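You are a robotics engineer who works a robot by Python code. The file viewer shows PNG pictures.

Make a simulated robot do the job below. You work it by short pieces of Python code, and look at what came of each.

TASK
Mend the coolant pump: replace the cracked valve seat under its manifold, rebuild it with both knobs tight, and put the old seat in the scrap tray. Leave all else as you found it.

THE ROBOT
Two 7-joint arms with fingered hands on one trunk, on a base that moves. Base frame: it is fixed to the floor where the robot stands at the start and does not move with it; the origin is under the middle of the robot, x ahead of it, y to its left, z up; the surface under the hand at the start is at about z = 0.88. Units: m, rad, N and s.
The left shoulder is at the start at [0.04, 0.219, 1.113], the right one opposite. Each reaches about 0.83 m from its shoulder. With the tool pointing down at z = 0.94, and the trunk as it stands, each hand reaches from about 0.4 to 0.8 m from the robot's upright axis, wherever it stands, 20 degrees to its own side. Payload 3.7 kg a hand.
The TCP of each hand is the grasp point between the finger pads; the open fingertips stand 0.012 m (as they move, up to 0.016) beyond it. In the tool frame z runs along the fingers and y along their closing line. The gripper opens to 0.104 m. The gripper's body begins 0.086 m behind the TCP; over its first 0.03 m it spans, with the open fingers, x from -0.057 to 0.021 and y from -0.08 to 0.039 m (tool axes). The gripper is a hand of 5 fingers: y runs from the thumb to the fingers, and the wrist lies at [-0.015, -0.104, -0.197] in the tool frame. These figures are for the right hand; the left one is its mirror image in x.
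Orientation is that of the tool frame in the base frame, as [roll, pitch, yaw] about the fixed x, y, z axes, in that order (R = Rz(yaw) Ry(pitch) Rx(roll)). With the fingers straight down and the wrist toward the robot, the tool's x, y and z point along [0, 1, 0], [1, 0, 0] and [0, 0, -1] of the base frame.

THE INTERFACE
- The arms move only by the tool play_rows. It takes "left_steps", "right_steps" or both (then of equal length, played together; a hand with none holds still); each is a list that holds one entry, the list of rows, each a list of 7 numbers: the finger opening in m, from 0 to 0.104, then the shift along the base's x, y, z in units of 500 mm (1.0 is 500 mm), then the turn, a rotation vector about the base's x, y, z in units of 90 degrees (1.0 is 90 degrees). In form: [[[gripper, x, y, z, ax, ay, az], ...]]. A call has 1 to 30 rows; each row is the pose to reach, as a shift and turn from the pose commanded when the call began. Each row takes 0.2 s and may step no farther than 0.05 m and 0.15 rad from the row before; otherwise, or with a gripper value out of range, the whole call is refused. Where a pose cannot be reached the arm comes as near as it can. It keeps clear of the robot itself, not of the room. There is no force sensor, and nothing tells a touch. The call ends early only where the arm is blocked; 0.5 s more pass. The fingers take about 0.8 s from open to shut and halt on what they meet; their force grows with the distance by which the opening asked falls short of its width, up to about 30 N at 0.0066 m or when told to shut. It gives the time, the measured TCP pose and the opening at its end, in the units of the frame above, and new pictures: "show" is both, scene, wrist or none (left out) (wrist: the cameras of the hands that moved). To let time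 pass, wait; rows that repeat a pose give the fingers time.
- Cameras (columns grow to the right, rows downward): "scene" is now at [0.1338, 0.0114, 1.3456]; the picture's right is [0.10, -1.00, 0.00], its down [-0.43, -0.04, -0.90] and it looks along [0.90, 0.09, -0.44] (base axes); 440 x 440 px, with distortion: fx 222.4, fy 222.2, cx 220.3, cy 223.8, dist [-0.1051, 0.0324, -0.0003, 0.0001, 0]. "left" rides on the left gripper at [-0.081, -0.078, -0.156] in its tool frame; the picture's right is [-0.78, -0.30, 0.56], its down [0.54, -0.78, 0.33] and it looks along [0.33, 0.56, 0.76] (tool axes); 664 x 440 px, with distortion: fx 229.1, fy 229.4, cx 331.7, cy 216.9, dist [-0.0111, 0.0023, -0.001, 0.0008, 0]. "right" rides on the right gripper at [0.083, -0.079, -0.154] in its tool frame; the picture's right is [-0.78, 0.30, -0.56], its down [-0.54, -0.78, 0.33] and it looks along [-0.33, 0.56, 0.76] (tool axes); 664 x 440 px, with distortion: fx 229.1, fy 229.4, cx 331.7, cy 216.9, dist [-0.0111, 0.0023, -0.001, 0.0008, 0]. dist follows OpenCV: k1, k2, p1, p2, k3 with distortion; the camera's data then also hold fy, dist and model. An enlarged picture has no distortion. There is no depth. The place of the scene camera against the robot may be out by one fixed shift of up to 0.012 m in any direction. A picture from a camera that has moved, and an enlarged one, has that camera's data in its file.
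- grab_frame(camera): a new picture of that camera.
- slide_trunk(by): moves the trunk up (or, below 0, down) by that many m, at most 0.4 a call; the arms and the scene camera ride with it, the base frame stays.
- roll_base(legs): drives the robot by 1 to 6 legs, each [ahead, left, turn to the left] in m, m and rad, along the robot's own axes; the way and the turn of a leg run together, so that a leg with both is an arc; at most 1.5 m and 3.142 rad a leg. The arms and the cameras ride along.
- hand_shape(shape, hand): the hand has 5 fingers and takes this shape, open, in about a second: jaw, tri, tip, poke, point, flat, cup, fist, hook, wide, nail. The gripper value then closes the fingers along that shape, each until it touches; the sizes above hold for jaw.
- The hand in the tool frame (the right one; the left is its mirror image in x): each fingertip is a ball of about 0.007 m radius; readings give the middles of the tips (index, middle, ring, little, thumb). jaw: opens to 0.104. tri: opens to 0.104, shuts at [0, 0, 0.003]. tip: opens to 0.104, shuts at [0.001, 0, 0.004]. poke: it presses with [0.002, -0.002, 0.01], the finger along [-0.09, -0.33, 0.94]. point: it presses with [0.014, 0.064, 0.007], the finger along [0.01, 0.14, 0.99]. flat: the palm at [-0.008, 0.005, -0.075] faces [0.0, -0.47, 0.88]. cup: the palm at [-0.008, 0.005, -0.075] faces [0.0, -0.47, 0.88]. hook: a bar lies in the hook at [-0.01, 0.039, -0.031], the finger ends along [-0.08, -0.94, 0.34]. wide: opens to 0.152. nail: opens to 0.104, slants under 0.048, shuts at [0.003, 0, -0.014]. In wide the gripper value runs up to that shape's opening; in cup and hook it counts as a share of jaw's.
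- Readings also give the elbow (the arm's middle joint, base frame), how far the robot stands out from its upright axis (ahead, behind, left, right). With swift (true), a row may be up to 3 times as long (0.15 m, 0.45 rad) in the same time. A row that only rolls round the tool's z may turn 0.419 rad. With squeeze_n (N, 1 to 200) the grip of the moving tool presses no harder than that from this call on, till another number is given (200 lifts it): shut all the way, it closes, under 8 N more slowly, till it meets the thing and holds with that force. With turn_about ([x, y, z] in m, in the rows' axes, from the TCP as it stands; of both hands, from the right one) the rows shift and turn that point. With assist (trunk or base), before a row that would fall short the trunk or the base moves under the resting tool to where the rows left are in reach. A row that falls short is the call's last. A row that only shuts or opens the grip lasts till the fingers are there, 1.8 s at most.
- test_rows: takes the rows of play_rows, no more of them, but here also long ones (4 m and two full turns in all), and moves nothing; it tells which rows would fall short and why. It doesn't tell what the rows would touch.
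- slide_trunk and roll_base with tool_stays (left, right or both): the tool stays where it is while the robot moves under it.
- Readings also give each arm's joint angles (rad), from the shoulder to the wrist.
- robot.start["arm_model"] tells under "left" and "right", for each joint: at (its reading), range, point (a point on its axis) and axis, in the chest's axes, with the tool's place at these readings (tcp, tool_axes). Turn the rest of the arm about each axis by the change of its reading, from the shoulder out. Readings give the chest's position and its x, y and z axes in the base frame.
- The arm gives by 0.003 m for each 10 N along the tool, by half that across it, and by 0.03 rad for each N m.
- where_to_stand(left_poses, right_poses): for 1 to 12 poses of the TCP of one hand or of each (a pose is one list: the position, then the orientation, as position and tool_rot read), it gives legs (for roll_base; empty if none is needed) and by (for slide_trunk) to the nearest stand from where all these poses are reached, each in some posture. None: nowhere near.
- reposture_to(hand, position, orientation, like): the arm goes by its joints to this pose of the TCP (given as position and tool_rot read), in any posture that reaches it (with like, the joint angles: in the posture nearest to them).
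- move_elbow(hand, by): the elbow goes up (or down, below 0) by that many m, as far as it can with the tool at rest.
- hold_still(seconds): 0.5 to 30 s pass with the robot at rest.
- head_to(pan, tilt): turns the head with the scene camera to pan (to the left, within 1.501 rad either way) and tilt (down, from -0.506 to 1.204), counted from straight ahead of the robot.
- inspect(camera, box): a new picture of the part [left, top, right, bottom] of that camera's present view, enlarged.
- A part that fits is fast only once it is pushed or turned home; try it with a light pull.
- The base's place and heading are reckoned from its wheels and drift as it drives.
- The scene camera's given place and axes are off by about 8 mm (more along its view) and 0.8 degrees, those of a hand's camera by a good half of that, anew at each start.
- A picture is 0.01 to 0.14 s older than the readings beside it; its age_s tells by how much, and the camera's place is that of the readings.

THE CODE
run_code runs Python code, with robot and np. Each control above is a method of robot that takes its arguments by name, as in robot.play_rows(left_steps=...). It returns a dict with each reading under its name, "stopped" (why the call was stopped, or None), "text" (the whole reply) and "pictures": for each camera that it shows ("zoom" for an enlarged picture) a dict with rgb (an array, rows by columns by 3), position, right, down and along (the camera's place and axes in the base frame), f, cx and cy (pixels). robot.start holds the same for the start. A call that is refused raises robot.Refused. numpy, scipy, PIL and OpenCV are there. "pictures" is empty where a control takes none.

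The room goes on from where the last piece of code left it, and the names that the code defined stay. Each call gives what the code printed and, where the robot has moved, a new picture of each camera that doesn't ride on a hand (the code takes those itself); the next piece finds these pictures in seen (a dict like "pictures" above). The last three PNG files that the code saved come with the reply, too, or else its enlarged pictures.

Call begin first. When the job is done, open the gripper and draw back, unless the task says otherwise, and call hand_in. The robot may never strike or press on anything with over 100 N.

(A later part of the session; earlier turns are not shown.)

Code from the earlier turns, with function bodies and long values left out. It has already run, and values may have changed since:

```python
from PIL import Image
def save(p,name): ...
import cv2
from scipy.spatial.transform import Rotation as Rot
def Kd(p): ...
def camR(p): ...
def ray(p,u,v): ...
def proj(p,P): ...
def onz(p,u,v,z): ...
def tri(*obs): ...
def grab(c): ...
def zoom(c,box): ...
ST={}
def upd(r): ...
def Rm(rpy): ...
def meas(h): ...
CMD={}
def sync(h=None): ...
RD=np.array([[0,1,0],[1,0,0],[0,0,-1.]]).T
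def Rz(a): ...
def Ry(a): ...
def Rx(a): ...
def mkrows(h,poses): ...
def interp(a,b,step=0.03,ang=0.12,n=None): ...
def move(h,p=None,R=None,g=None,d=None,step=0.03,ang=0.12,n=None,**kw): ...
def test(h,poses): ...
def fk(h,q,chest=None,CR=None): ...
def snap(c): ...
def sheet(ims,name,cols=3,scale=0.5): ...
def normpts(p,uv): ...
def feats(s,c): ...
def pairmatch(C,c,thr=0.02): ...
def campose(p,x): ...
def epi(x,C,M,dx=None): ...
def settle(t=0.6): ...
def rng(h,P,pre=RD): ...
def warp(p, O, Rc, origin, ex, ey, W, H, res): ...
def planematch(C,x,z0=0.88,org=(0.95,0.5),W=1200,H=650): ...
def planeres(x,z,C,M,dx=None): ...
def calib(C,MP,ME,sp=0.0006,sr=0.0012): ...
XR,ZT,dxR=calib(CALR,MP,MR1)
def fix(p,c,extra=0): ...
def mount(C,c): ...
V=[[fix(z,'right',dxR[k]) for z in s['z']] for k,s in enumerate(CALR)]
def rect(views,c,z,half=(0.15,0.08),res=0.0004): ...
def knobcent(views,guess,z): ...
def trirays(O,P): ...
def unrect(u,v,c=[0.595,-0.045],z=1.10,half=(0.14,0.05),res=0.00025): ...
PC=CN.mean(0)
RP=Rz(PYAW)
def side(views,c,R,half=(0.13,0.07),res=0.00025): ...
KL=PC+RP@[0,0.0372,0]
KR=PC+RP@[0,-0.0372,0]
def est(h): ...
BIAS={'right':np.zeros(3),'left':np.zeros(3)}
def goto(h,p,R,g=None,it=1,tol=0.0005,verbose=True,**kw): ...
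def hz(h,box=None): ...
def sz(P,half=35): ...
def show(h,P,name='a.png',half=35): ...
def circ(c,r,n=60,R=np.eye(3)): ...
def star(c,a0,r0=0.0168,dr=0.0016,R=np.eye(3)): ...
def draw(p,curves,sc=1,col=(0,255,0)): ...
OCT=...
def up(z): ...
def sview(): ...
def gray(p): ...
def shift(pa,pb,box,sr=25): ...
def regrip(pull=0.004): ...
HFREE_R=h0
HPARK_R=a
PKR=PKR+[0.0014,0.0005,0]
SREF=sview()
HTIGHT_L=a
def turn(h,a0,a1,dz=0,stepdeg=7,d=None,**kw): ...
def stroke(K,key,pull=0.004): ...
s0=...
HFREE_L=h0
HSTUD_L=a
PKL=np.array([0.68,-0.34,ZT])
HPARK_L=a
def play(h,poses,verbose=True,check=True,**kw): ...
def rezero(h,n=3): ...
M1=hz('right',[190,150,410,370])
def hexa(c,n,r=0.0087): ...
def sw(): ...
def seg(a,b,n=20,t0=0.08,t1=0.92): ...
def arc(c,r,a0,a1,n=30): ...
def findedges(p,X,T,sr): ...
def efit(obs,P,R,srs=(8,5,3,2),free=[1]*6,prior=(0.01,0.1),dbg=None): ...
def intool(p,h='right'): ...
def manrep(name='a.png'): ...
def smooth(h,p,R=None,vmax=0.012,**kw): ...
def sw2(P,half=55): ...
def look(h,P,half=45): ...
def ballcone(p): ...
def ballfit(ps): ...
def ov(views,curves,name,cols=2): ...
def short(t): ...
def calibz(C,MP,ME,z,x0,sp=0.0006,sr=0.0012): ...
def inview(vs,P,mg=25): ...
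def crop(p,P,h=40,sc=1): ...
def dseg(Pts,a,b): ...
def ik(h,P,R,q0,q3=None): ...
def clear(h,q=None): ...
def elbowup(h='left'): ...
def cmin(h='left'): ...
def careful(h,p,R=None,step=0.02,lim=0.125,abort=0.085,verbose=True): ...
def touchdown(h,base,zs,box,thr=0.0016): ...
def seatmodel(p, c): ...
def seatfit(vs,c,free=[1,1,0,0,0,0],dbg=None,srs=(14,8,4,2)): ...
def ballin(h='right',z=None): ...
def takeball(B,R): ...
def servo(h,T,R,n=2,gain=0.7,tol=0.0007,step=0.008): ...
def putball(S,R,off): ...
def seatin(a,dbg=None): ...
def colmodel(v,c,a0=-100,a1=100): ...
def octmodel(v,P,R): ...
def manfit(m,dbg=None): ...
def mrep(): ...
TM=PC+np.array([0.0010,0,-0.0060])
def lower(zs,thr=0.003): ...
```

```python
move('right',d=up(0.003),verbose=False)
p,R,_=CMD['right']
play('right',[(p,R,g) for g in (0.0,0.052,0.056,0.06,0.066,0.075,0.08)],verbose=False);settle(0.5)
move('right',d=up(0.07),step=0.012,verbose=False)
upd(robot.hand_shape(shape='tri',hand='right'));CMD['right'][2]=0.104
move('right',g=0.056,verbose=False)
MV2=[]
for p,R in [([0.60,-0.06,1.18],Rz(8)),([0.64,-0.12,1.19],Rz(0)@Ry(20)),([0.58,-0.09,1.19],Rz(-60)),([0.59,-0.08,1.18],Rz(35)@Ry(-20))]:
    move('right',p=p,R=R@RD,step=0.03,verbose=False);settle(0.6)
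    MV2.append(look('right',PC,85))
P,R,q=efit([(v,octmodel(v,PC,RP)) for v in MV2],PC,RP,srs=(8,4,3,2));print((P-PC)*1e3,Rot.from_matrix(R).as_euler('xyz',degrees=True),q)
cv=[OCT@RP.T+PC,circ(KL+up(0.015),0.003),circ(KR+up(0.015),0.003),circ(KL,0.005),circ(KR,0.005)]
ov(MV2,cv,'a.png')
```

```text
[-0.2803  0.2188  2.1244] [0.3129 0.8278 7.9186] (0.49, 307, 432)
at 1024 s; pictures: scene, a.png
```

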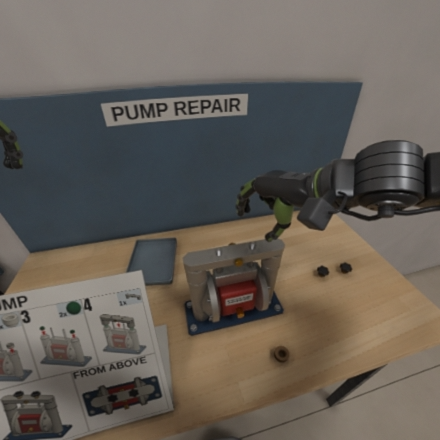

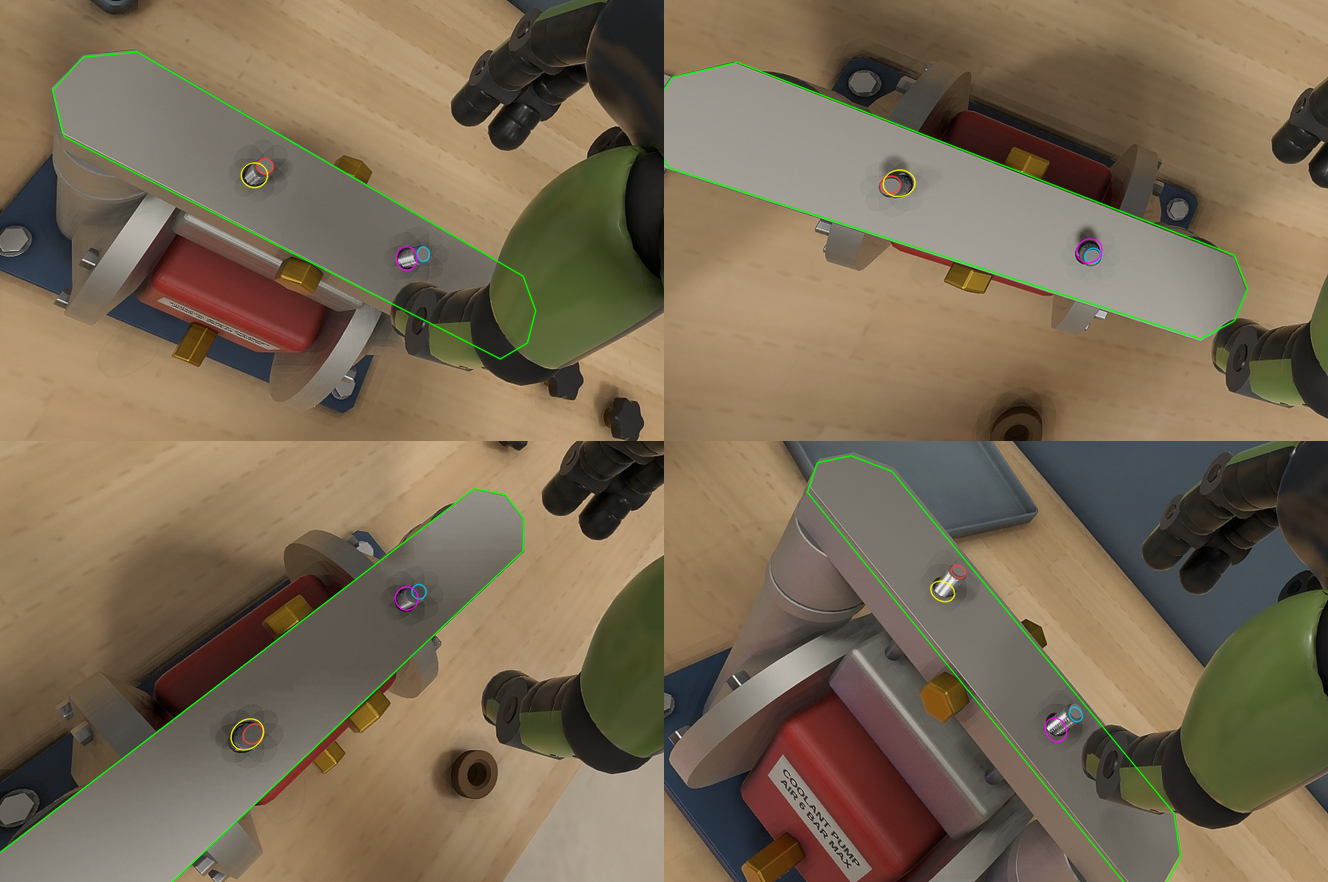

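```python
move('right',p=[0.62,-0.22,1.2],R=RD,step=0.03,verbose=False);settle(0.6)
sn=sview()
def cr(p,x0=200,y0=170,x1=440,y1=400): return cv2.resize(np.asarray(p['rgb']).astype(np.uint8)[y0:y1,x0:x1],None,fx=1.8,fy=1.8,interpolation=cv2.INTER_CUBIC)
sheet([cr(SREF),cr(s0),cr(sn)],'a.png',cols=3,scale=1)
for nm,p in(('left knob tight',SREF),('both loose',s0)):
    print(nm,'stud top',shift(p,sn,(335,188,365,212),12),'plug',shift(p,sn,(235,290,295,352),12),'block',shift(p,sn,(100,395,380,435),12))
P,R,q=efit([(M1,octmodel(M1,PC,RP))],PC,RP,srs=(8,4,3,2),free=[1,1,1,0,0,1]);print((P-PC)*1e3,q)
obs=[(v,octmodel(v,PC,RP)[:-24]) for k in(2,3,4,8,9,12) for v in V[k]]
P,R,q=efit(obs,PC,RP,srs=(4,3,2),free=[1,1,1,0,0,1]);print('calibration views',(P-PC)*1e3,q)
```

```text
left knob tight stud top (array([-4.7, -6.6]), 0.77) plug (array([-7.1, -5.4]), 0.85) block (array([ -3.3, -10. ]), 0.6)
both loose stud top (array([-1.4, -6.6]), 0.86) plug (array([-3.3, -6. ]), 0.94) block (array([-0.2, -5.8]), 1.0)
[-0.1119  0.2972  1.0931] (0.26, 75, 108)
calibration views [-0.0987 -0.0304  0.1669] (0.25, 411, 1008)
at 1026 s; pictures: scene, a.png
```

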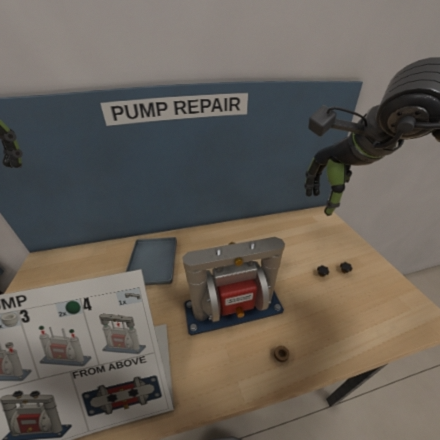

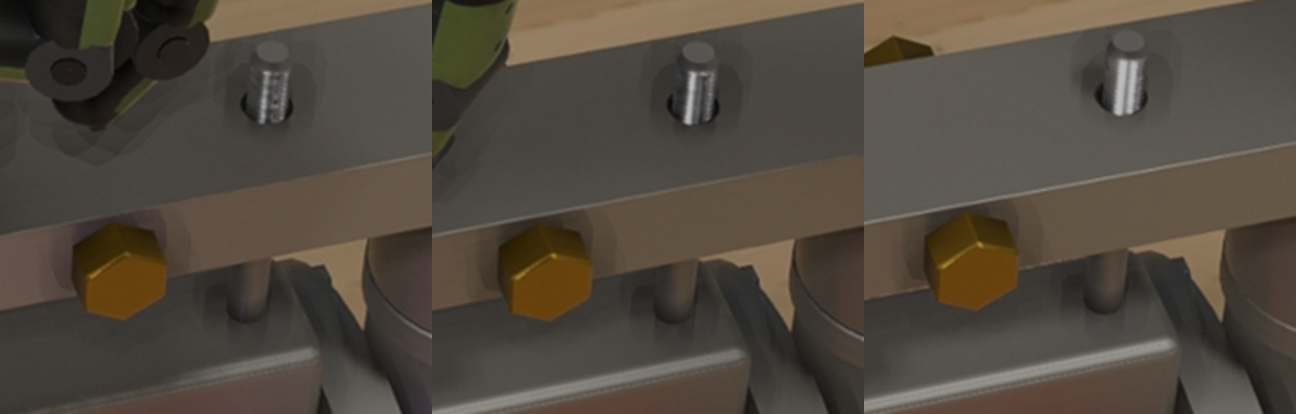

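```python
def knobmodel(a0,az):
    t=np.radians(np.linspace(az+100,az+260,60));r=0.0163+0.0016*np.cos(6*(t-np.radians(a0)))
    X=np.c_[r*np.cos(t),r*np.sin(t),0*t+0.0268];T=np.gradient(X,axis=0);T/=np.linalg.norm(T,axis=1)[:,None]
    t=np.radians(np.linspace(az-80,az+80,60));r=0.0163+0.0016*np.cos(6*(t-np.radians(a0)))
    X2=np.c_[r*np.cos(t),r*np.sin(t),0*t+0.0140];T2=np.gradient(X2,axis=0);T2/=np.linalg.norm(T2,axis=1)[:,None]
    return np.vstack([np.c_[X,T],np.c_[X2,T2]])
def knobfit(v,c,dbg=None,free=[1,1,0,0,0,1]):
    d=v['position']-c;az=np.degrees(np.arctan2(d[1],d[0]));best=None
    for a0 in range(0,60,15):
        P,R,q=efit([(v,knobmodel(a0,az))],c,np.eye(3),srs=(12,8,4,2),free=free)
        if best is None or q[1]>best[2][1]: best=(P,(a0+Rot.from_matrix(R).as_euler('xyz',degrees=True)[2])%60,q)
    if dbg: efit([(v,knobmodel(best[1],az))],best[0],np.eye(3),srs=(2,),free=free,dbg=dbg)
    return best
smooth('right',[0.68,-0.34,1.15],RD,vmax=0.03,verbose=False)
smooth('right',PKL+up(0.075),RD,vmax=0.025,verbose=False);settle(0.6)
v=look('right',PKL+up(0.02),35);print(knobfit(v,PKL,'a.png'))
print(knobfit(HPARK_L,PKL))
```

```text
(array([ 0.6787, -0.3384,  0.8797]), np.float64(30.31457535250438), (0.49, 44, 120))
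(array([ 0.6757, -0.3385,  0.8797]), np.float64(49.99047986611769), (0.49, 105, 120))
at 1032 s; pictures: scene, a.png
```

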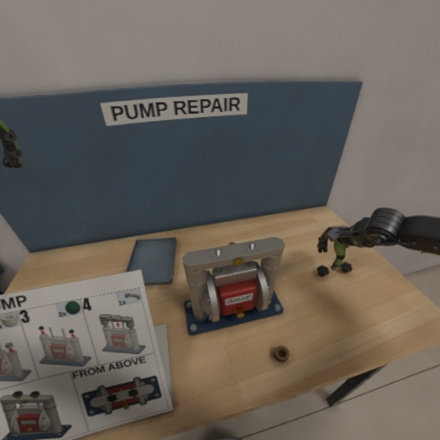

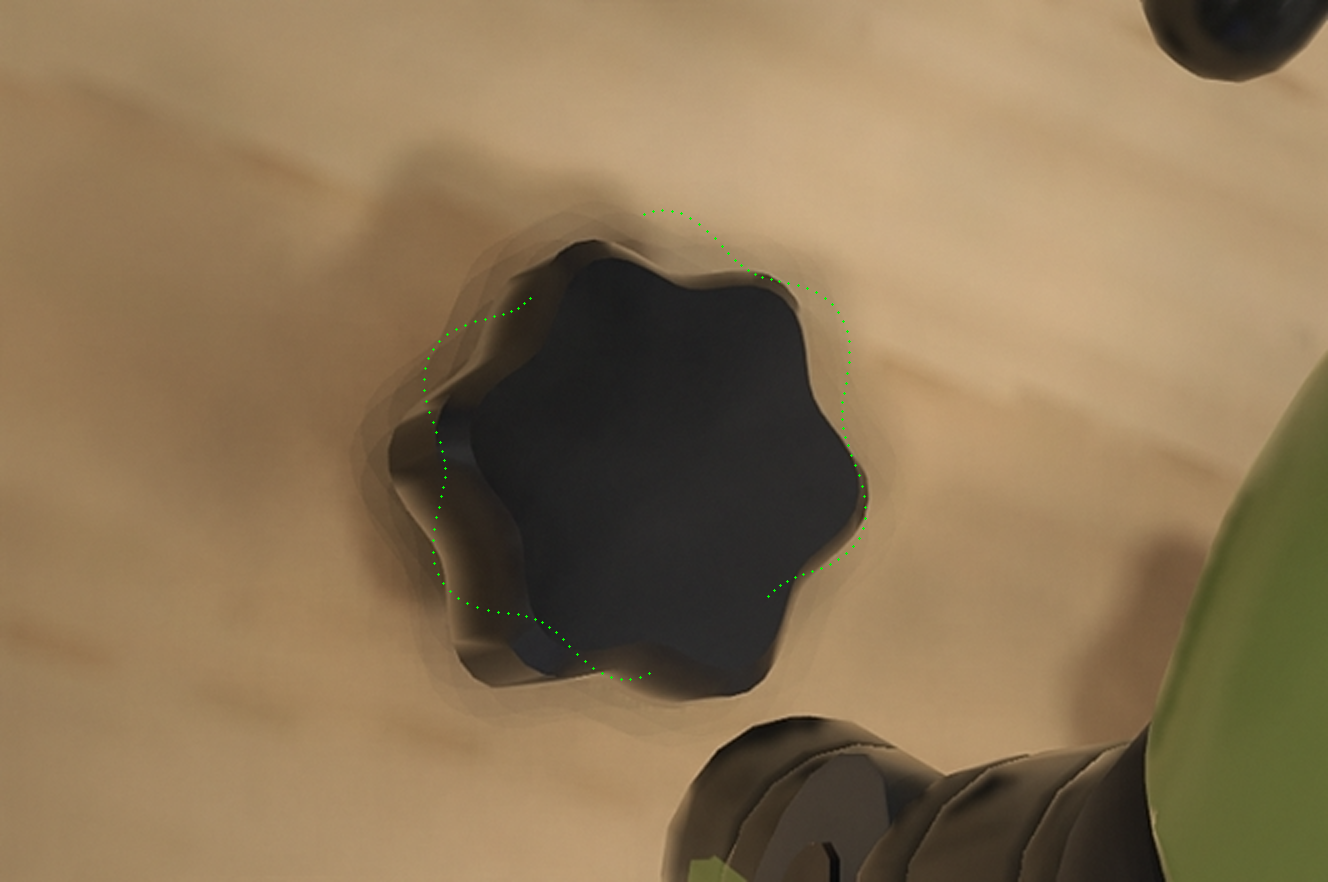

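```python
KVL=[v];KVR=[look('right',PKR+up(0.02),35)]
for p,R in [([0.71,-0.42,0.99],Rz(0)@Ry(18)),([0.68,-0.40,0.98],Rz(-60))]:
    move('right',p=p,R=R@RD,step=0.03,verbose=False);settle(0.6)
    KVL.append(look('right',PKL+up(0.02),35));KVR.append(look('right',PKR+up(0.02),35))
def knobfit(vs,c,dbg=None,free=[1,1,1,0,0,1],a0s=range(0,60,15),srs=(30,20,10,5,3)):
    best=None
    def obs(a0): return [(v,knobmodel(a0,np.degrees(np.arctan2(*(v['position']-c)[[1,0]])))) for v in vs]
    for a0 in a0s:
        P,R,q=efit(obs(a0),c,np.eye(3),srs=srs,free=free)
        if best is None or q[1]>best[2][1]: best=(P,(a0+Rot.from_matrix(R).as_euler('xyz',degrees=True)[2])%60,q)
    if dbg: efit(obs(best[1]),best[0],np.eye(3),srs=(2,),free=free,dbg=dbg)
    return best
kl=knobfit(KVL+[HPARK_L],PKL+[-0.002,0,-0.002],'a.png',a0s=(45,55));print(kl)
kr=knobfit(KVR+[HPARK_R],PKR+[-0.001,0,-0.002],'b.png',a0s=(40,50));print(kr)
```

```text
(array([ 0.676 , -0.338 ,  0.8798]), np.float64(49.997945224986836), (0.88, 219, 480))
(array([ 0.6808, -0.4188,  0.8794]), np.float64(46.97391534707248), (0.71, 215, 480))
at 1038 s; pictures: scene, a.png, b.png
```

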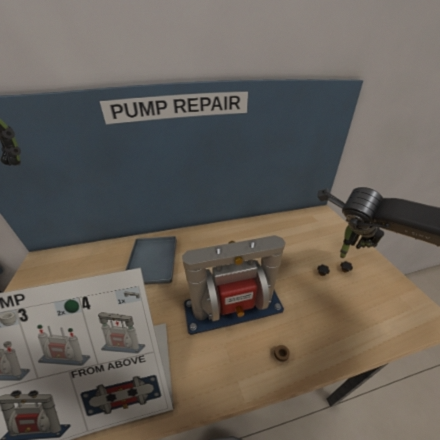

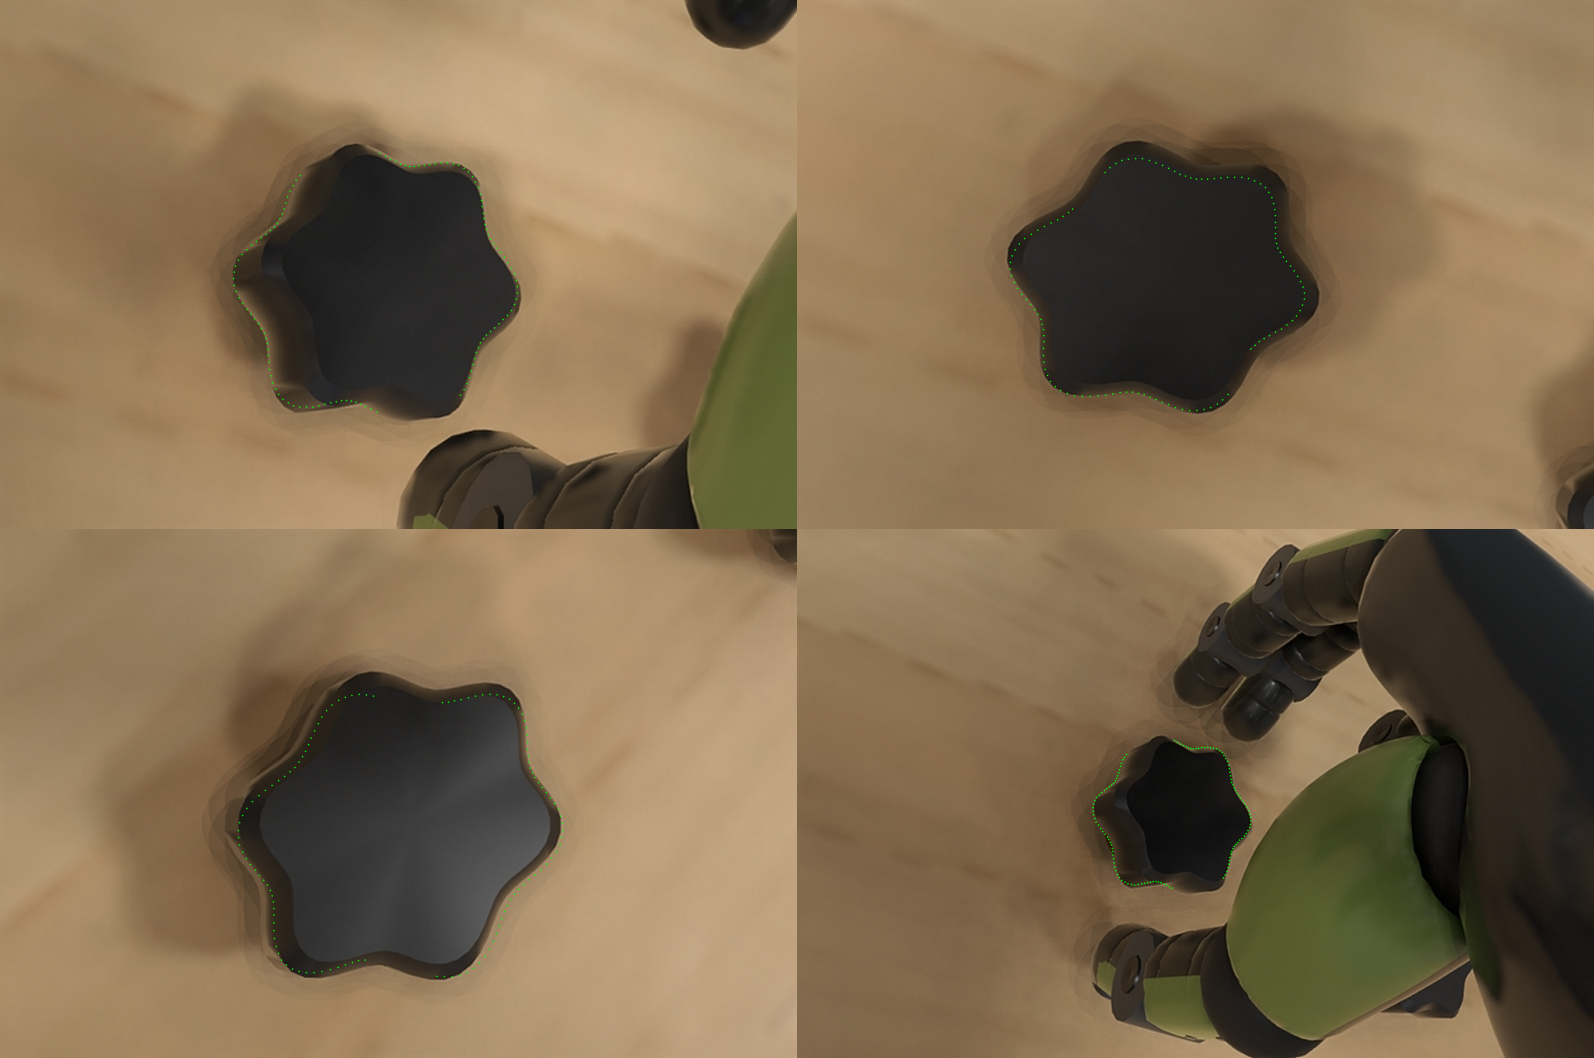

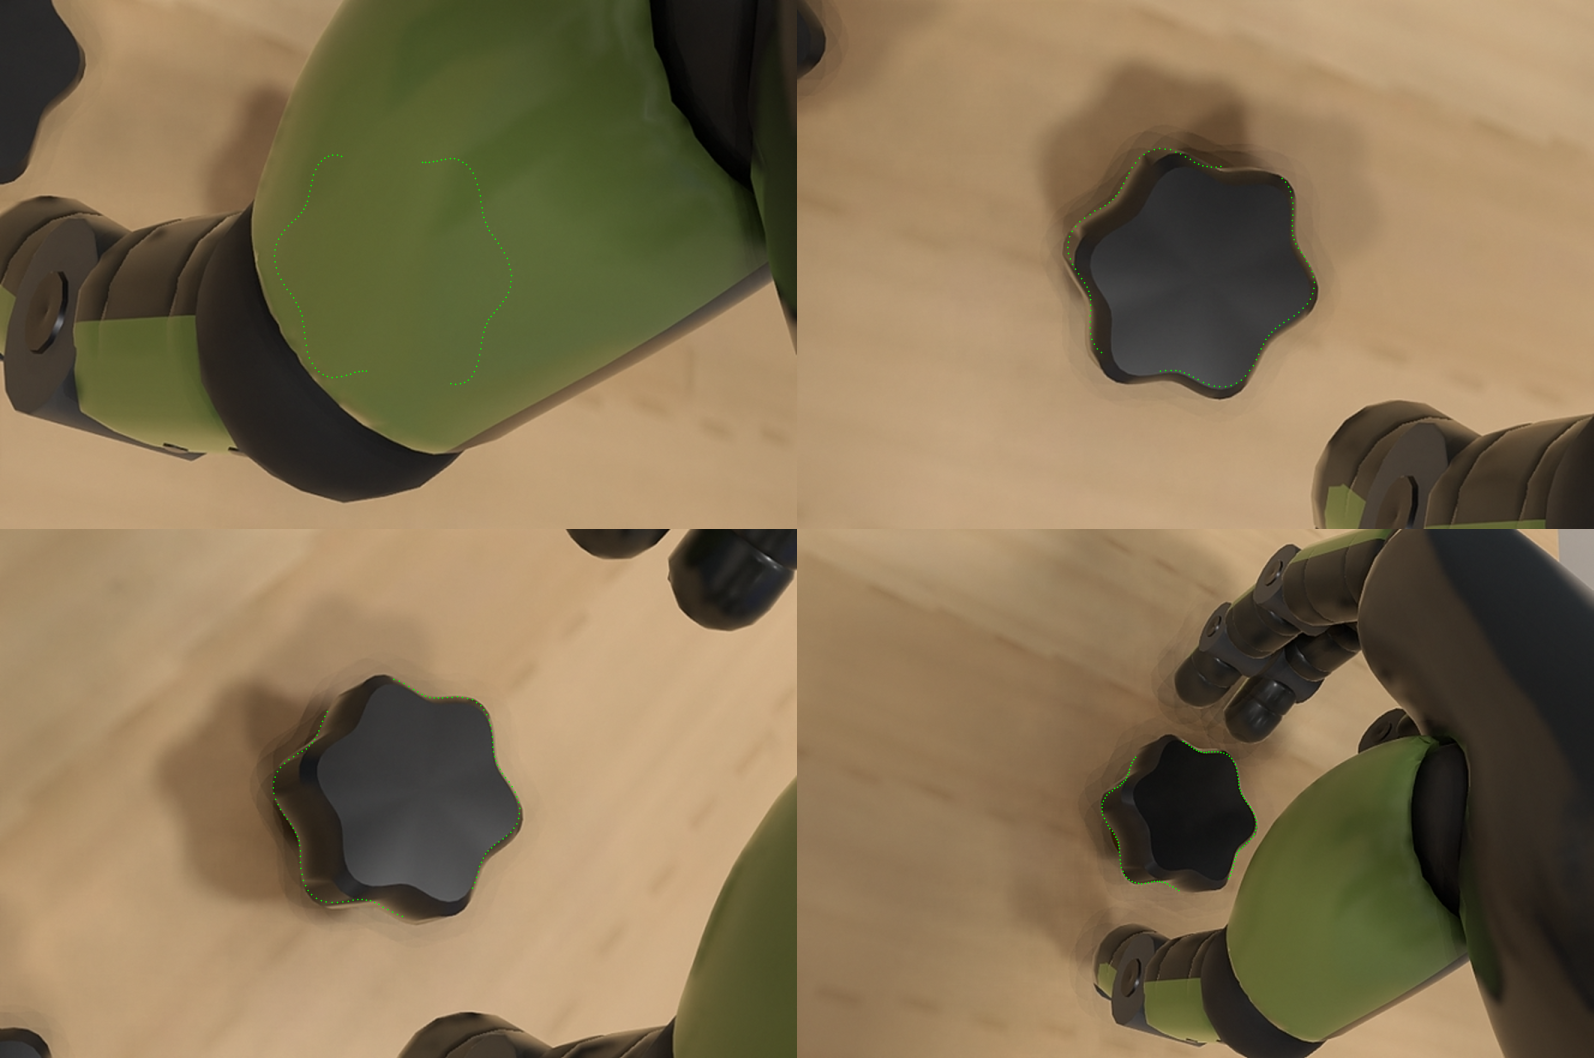

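```python
PKL=np.array([0.6765,-0.3385,ZT]);PKR=np.array([0.6806,-0.419,ZT])
RK=Rz(15)@RD
move('right',p=PKL+up(0.09),R=RK,step=0.025,verbose=False)
servo('right',PKL+up(0.045),RK,n=1,step=0.015)
servo('right',PKL+up(0.0240),RK,n=2,step=0.007)
Rs=np.diag([1,-1,-1.])
def knobin(a,z,dbg=None,a0s=range(0,60,10),P0=None,free=[1,1,0,0,0,1]):
    v=intool(a);c=np.array([0,0,z]) if P0 is None else P0;d=Rs.T@(v['position']-c);az=np.degrees(np.arctan2(d[1],d[0]));best=None
    for a0 in a0s:
        P,R,q=efit([(v,knobmodel(a0,az))],c,Rs,srs=(12,8,4,2),free=free)
        if best is None or q[1]>best[2][1]: best=(P,(a0-Rot.from_matrix(R@Rs.T).as_rotvec()[2]*57.3)%60,q)
    if dbg: efit([(v,knobmodel(best[1],az))],best[0],Rs,srs=(2,),free=free,dbg=dbg)
    return best[0]*1e3,round(best[1],1),best[2]
zk=est('right')[0][2]-ZT;a0=hz('right');print(zk,knobin(a0,zk))
move('right',g=0.042,verbose=False)
move('right',g=0.0,squeeze_n=15);settle(0.6)
zk=est('right')[0][2]-ZT;a1=hz('right');print(zk,knobin(a1,zk),ST['right_fingertips'])
move('right',d=up(0.012),step=0.003,verbose=False);settle(0.6)
a2=hz('right');print(knobin(a2,zk,'b.png'))
print('ref free',knobin(HFREE_L,0.0245),knobin(HSTUD_L,0.0245),knobin(HFREE_R,0.0245),knobin(HTIGHT_L,0.0245))
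sheet([a0['rgb'],a2['rgb']],'a.png',cols=2,scale=1)
```

```text
servo err [ 0.8753 -0.4378  0.0981] bias [-1.5706 -0.0558  2.1493]
servo err [ 1.0116  0.1149 -0.807 ] bias [-2.3854  0.6765  1.3009]
0.023193038586676207 (array([ 0.7038,  0.1428, 23.193 ]), np.float64(3.8), (0.35, 103, 120))
right at [ 0.6781 -0.3386  0.902 ] err [-0.0008  0.0006 -0.0004] rerr [-0.0019  0.0032 -0.0036] gap 0.0268 t 1049.0
0.023093038586676218 (array([ 0.8636,  0.4766, 23.093 ]), np.float64(5.3), (0.37, 94, 120)) [[0.0092, 0.0212, 0.0043], [-0.0092, 0.0213, 0.004], [-0.0257, -0.0063, -0.0635], [-0.0354, -0.0069, -0.0683], [0.0, -0.0209, 0.0021]]
(array([ 0.849 ,  0.4975, 23.093 ]), np.float64(4.9), (0.44, 100, 120))
ref free (array([-0.1933, -0.5978, 24.5   ]), np.float64(21.3), (0.44, 89, 120)) (array([ 1.2335, -0.9308, 24.5   ]), np.float64(18.5), (0.44, 92, 120)) (array([ 0.8014, -0.2931, 24.5   ]), np.float64(18.7), (0.28, 91, 120)) (array([ 0.1505, -0.9423, 24.5   ]), np.float64(1.6), (0.3, 98, 120))
at 1051 s; pictures: scene, b.png, a.png
```

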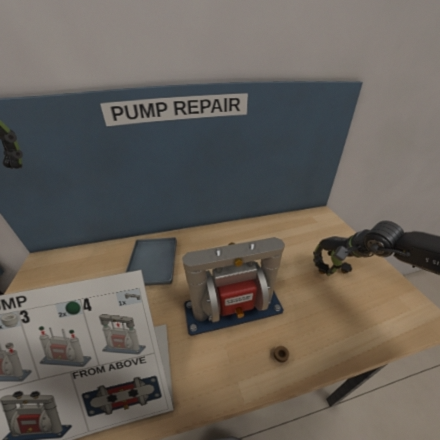

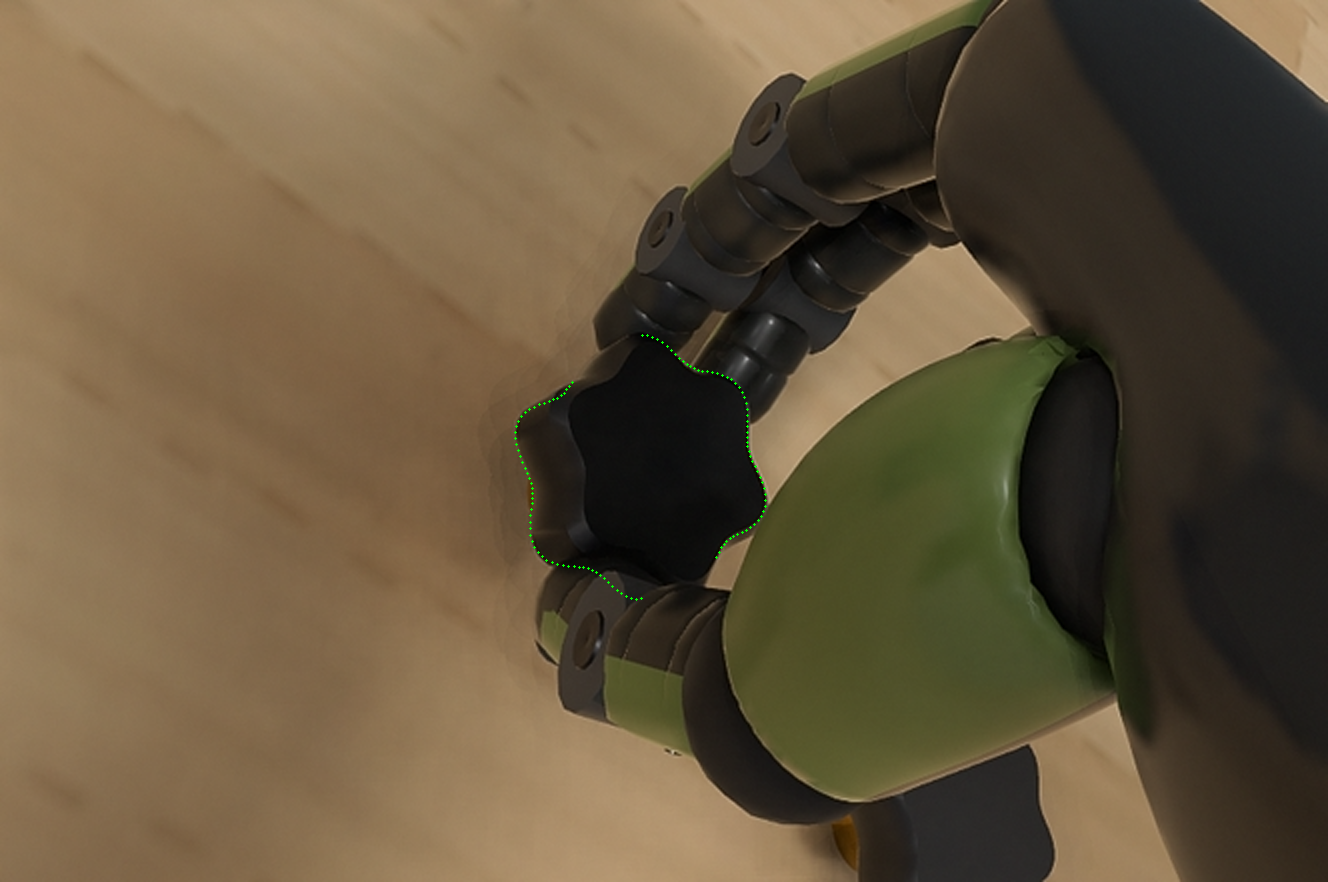

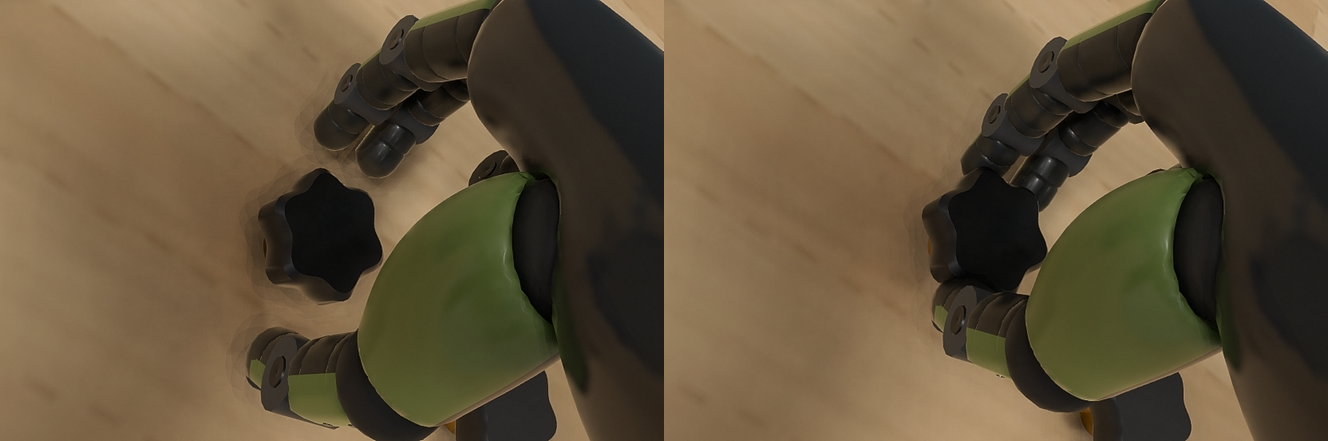

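```python
KOFF=np.array([0.00085,0.0005,0.0231]);R41=Rz(41.5)@RD
move('right',d=up(0.03),step=0.015,verbose=False)
smooth('right',[0.66,-0.33,1.19],RK,vmax=0.025,verbose=False)
smooth('right',KL+up(0.088),R41,vmax=0.025,verbose=False)
def knobT(K,h,R=R41): return K+up(h)-R@KOFF
servo('right',knobT(KL,0.045),R41,n=2,gain=0.6,step=0.008)
a=hz('right');print(knobin(a,KOFF[2]))
def studfit(v,K):
    c=K+up(0.015);M=arc([0,0,0],0.0029,0,345,24)
    return efit([(v,M)],c,np.eye(3),srs=(6,4,2),free=[1,1,0,0,0,0])
v=look('right',KL+up(0.012),16)
Image.fromarray(draw(v,[circ(KL+up(0.015),0.0029),circ(KL,0.005),circ(KL+up(0.0135),0.0039)])).save('b.png')
servo('right',knobT(KL,0.019),R41,n=2,gain=0.6,step=0.005)
a,b=show('right',KL+up(0.02),half=20)
```

```text
servo err [1.6025 0.2008 0.2758] bias [-3.2577  0.1222  0.5154]
(array([ 1.0814, -0.1228, 23.1   ]), np.float64(4.4), (0.34, 93, 120))
servo err [0.2645 1.0199 0.4007] bias [-2.3769  0.1143  0.7148]
at 1069 s; pictures: scene, b.png, a.png
```

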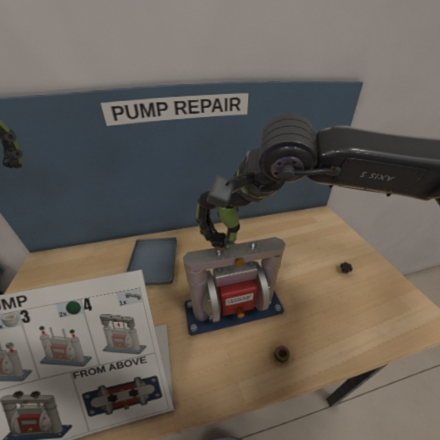

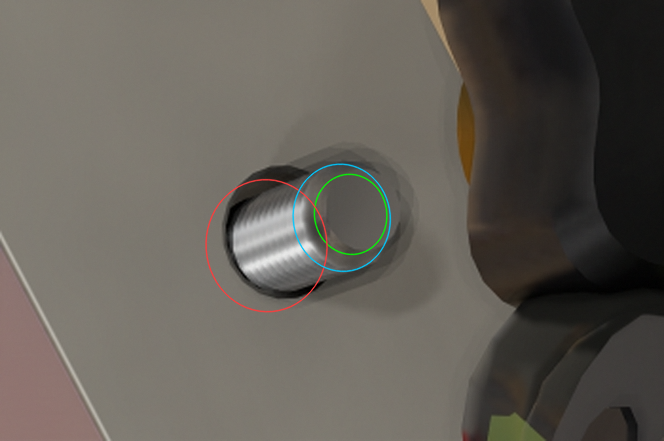

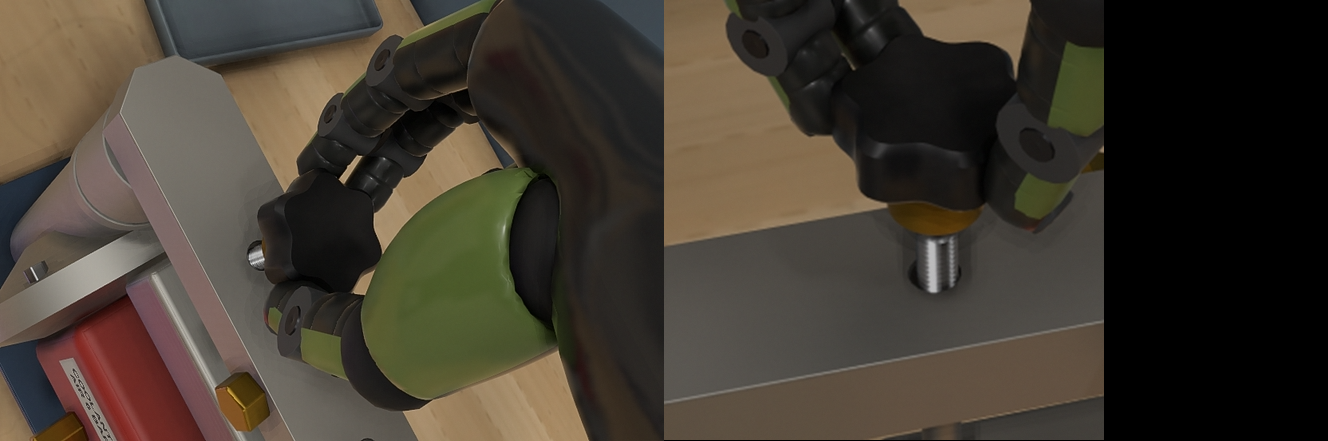

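```python
def lowerknob(K,hs,thr=0.002):
    T0=knobT(K,0)
    for h in hs:
        p=CMD['right'][0].copy();p[2]=T0[2]+h-BIAS['right'][2]
        move('right',p=p,step=0.0015,verbose=False);settle(0.5);e=est('right')[0]-T0
        a=hz('right');print(h,e*1e3,knobin(a,KOFF[2],a0s=(KA,)))
        if e[2]-h>thr: print('blocked');break
    return show('right',K+up(0.02),half=20)
KA=4.5
move('right',d=[0,-0.0008,0],verbose=False)
a,b=lowerknob(KL,(0.016,0.014,0.012,0.010,0.008,0.006,0.004,0.002))
```

```text
0.016 [ 0.8836 -1.5118 16.4914] (array([ 1.3504,  0.0604, 23.1   ]), np.float64(3.1), (0.38, 89, 120))
0.014 [ 1.3646 -1.3652 14.4075] (array([ 0.9283, -0.0011, 23.1   ]), np.float64(4.3), (0.31, 91, 120))
0.012 [ 0.1921 -0.2143 11.5122] (array([ 1.0091,  0.1673, 23.1   ]), np.float64(3.0), (0.38, 88, 120))
0.01 [ 1.3769 -0.3112 11.0116] (array([ 1.0991,  0.1384, 23.1   ]), np.float64(1.9), (0.39, 85, 120))
0.008 [ 0.3806 -0.8366  9.349 ] (array([ 0.6644,  0.4107, 23.1   ]), np.float64(2.3), (0.53, 77, 120))
0.006 [ 1.0986 -1.1246  6.7336] (array([ 1.328 ,  0.3682, 23.1   ]), np.float64(1.6), (0.6, 82, 120))
0.004 [ 1.2924 -0.2765  4.9649] (array([ 2.1999,  0.9681, 23.1   ]), np.float64(3.0), (0.49, 81, 120))
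0.002 [ 1.8183 -0.5985  4.4092] (array([ 2.1381,  1.1677, 23.1   ]), np.float64(3.2), (0.43, 82, 120))
blocked
at 1079 s; pictures: scene, a.png
```

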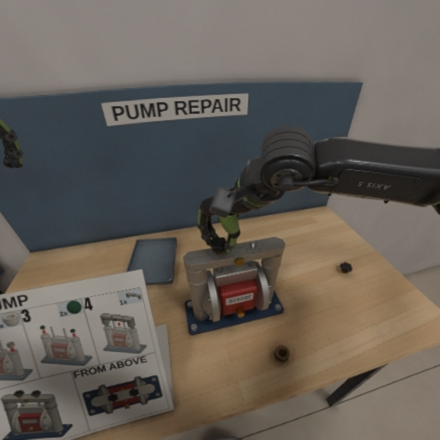

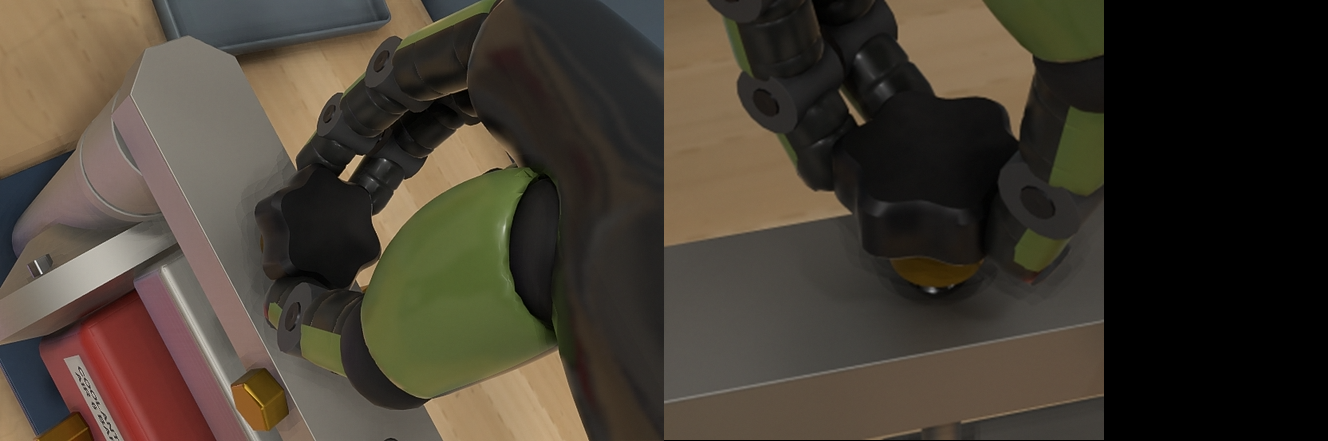

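```python
def turnabout(a0,a1,off,d=np.zeros(3),stepdeg=6,**kw):
    p,R,g=CMD['right'];n=max(1,int(np.ceil(abs(a1-a0)/stepdeg)));o=np.array([off[0],off[1],0]);c=p+R@o
    P=[]
    for i in range(1,n+1):
        Ri=Rz((a1-a0)*i/n)@R;P.append((c-Ri@o+np.array(d)*i/n,Ri,g))
    return play('right',P,**kw)
move('right',d=[-0.0008,0.0003,0.0005],verbose=False,squeeze_n=20)
turnabout(41.5,-78.5,[0.0012,0.0004],d=[0.0003,-0.0006,-0.0004],stepdeg=5);settle(0.5)
P0=est('right')[0];h0=hz('right');print((P0-KL)*1e3,knobin(h0,KOFF[2],a0s=(KA,)))
move('right',d=up(0.0065),n=3,verbose=False);settle(0.5)
P1=est('right')[0];h1=hz('right');print((P1-P0)*1e3,shift(h0,h1,(225,95,295,165)))
sheet([h0['rgb'],h1['rgb']],'a.png',cols=2,scale=1)
```

```text
right at [ 0.5882 -0.0082  1.1297] err [-0.0022  0.0004  0.0033] rerr [ 0.0004 -0.005   0.0033] gap 0.024 t 1084.3
[-1.9822 -0.4554 27.8579] (array([ 1.5209,  0.1786, 23.1   ]), np.float64(8.2), (0.28, 89, 120))
[-0.6351  0.7234 -0.0866] (array([-1.8,  0.1]), 1.0)
at 1086 s; pictures: scene, a.png
```

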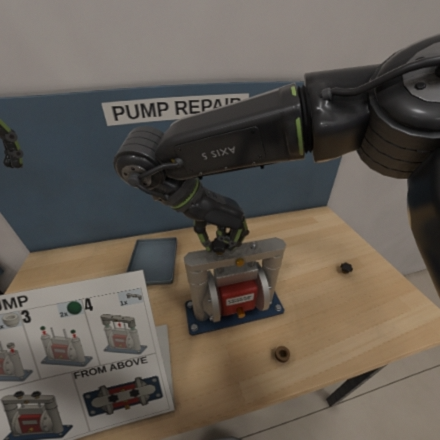

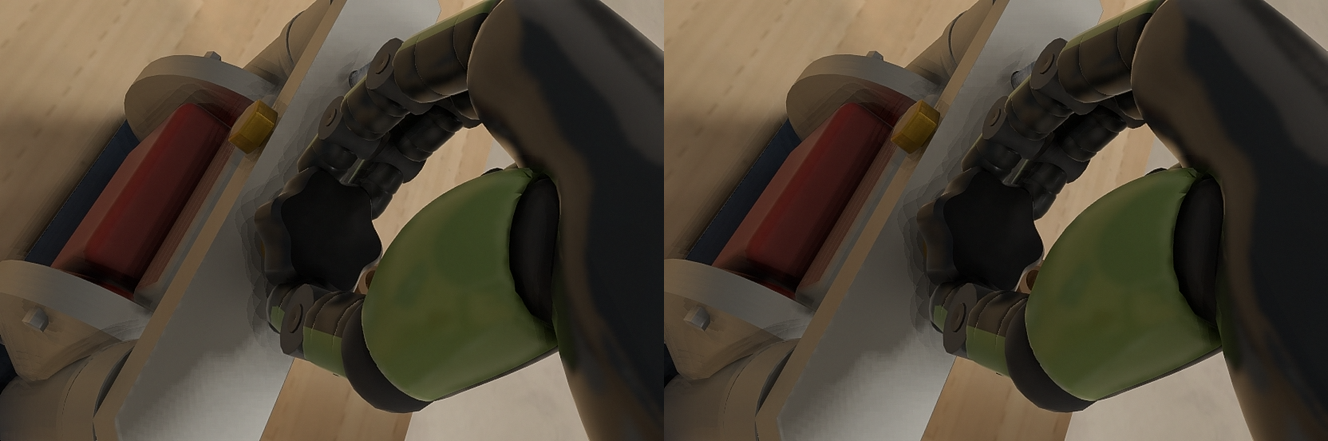

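```python
nin={'L':1,'R':0}
def instroke(K,key,sq=22,a0=41.5,a1=-78.5,stepdeg=7):
    z=max(0.0243,0.0243+0.00042*(11.5-nin[key]))
    move('right',g=0.056,verbose=False)
    cur=np.degrees(Rot.from_matrix(CMD['right'][1]@RD.T).as_rotvec()[2])
    turn('right',cur,a0,stepdeg=12,d=K+up(z)-BIAS['right']-CMD['right'][0],verbose=False)
    for it in range(2):
        settle(0.5);e=est('right')[0]-(K+up(z));BIAS['right']=BIAS['right']+0.5*e
        if np.linalg.norm(e)<0.0012 or it==1: break
        move('right',p=K+up(z)-BIAS['right'],verbose=False)
    ho=hz('right');ko=knobin(ho,0.0243)
    move('right',p=K+up(z)-BIAS['right'],g=0.042,verbose=False)
    move('right',g=0.0,squeeze_n=sq,verbose=False)
    turn('right',a0,a1,dz=-0.0004,d=np.array([0.0004,-0.0008,0]),stepdeg=stepdeg,verbose=False);nin[key]+=1;settle(0.5)
    h=hz('right');k=knobin(h,0.0243);P,R=est('right')
    print(key,nin[key],'open',ko[0][:2],ko[1],'end',k[0][:2],k[1],k[2],'P',(P-K)*1e3,'yaw err',round(np.degrees(Rot.from_matrix(R@CMD['right'][1].T).as_rotvec()[2]),2),ST['right_fingertips'][0],ST['right_fingertips'][4])
    sheet([ho['rgb'],h['rgb']],'a.png',cols=2,scale=1)
    return (k[1]-ko[1]+30)%60-30
move('right',d=up(-0.0035),verbose=False)
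BIAS['right']=np.array([-0.0012,0.0,0.0007])
for i in range(4):
    s=instroke(KL,'L')
    if abs(s)>12: print('slip',s);break
```

```text
L 2 open [0.2713 0.4643] 7.9 end [0.9163 0.1938] 11.4 (0.33, 104, 120) P [-1.0283  0.1816 27.3549] yaw err -0.12 [0.0091, 0.0191, 0.0038] [-0.0002, -0.0213, 0.0029]
L 3 open [-0.187  -0.3172] 10.5 end [0.4734 0.8819] 13.3 (0.3, 102, 120) P [-1.7753  1.4382 27.2298] yaw err 0.07 [0.0088, 0.0186, 0.0039] [-0.0008, -0.0195, 0.0033]
L 4 open [0.8718 0.1195] 12.9 end [1.4848 0.7145] 14.1 (0.27, 102, 120) P [-1.7699  0.957  27.3782] yaw err 0.02 [0.0075, 0.0208, 0.0033] [-0.0001, -0.02, 0.0026]
L 5 open [-0.3344  1.1937] 14.5 end [0.3315 1.0342] 16.4 (0.35, 101, 120) P [-1.4798  1.2209 27.2096] yaw err 0.12 [0.0078, 0.0189, 0.0048] [-0.0002, -0.0205, 0.0028]
at 1133 s; pictures: scene, a.png
```

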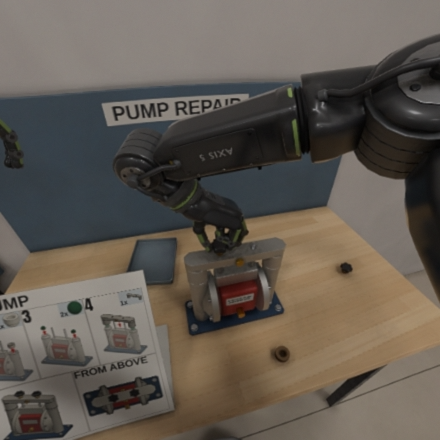

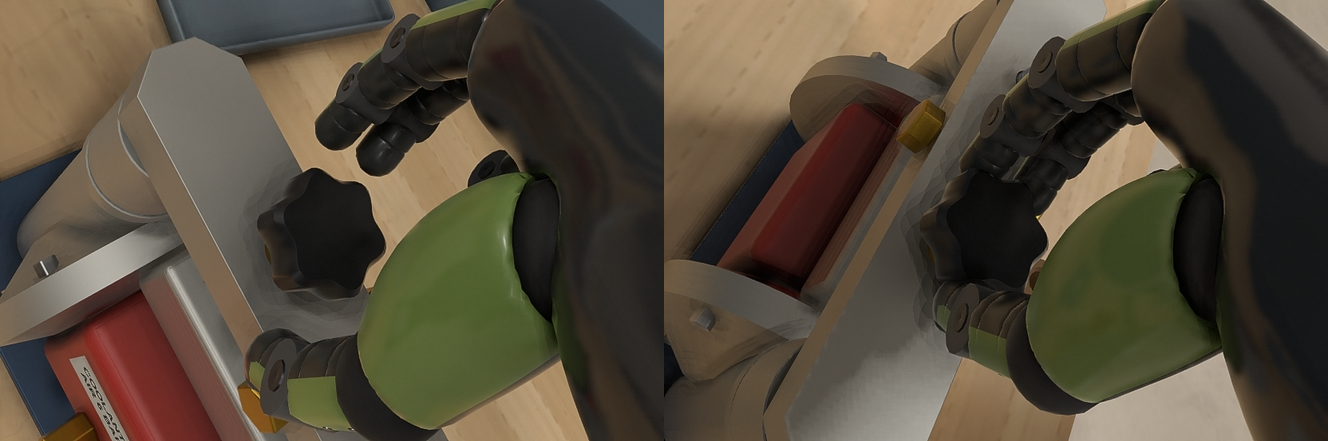

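```python
for i in range(5):
    s=instroke(KL,'L')
    if abs(s)>10: print('slip',s);break
move('right',g=0.056,verbose=False)
move('right',d=up(0.06),step=0.015,verbose=False)
smooth('right',[0.66,-0.38,1.19],RD,vmax=0.035,verbose=False);settle(0.5)
save(sview(),'b.png')
```

```text
L 6 open [-0.2822 -0.6125] 15.8 end [0.5448 1.1335] 15.5 (0.34, 94, 120) P [-1.4061  0.9537 26.5304] yaw err 0.09 [0.0087, 0.0194, 0.0043] [0.0015, -0.0206, 0.0034]
L 7 open [-1.9582  1.2539] 15.7 end [-0.0433  1.2701] 15.8 (0.3, 99, 120) P [-0.1483 -0.4014 26.3027] yaw err 0.03 [0.0092, 0.0195, 0.0023] [-0.0001, -0.02, 0.0035]
L 8 open [-0.9931  0.2537] 15.5 end [0.8543 0.6826] 17.9 (0.27, 101, 120) P [-1.2541  0.4014 26.1163] yaw err -0.19 [0.0092, 0.0196, 0.0037] [-0.0002, -0.0213, 0.0026]
L 9 open [-0.6515 -0.2384] 17.3 end [0.6816 0.1547] 17.0 (0.34, 101, 120) P [-1.4091 -0.2976 25.5051] yaw err 0.2 [0.0086, 0.019, 0.0039] [-0.0004, -0.0217, 0.0024]
L 10 open [-1.3206  0.8763] 16.6 end [0.4152 0.664 ] 18.1 (0.53, 95, 120) P [-1.2315  0.0709 23.2062] yaw err -0.06 [0.0091, 0.0177, 0.004] [-0.0001, -0.0226, 0.0024]
at 1203 s; pictures: scene, a.png, b.png
```

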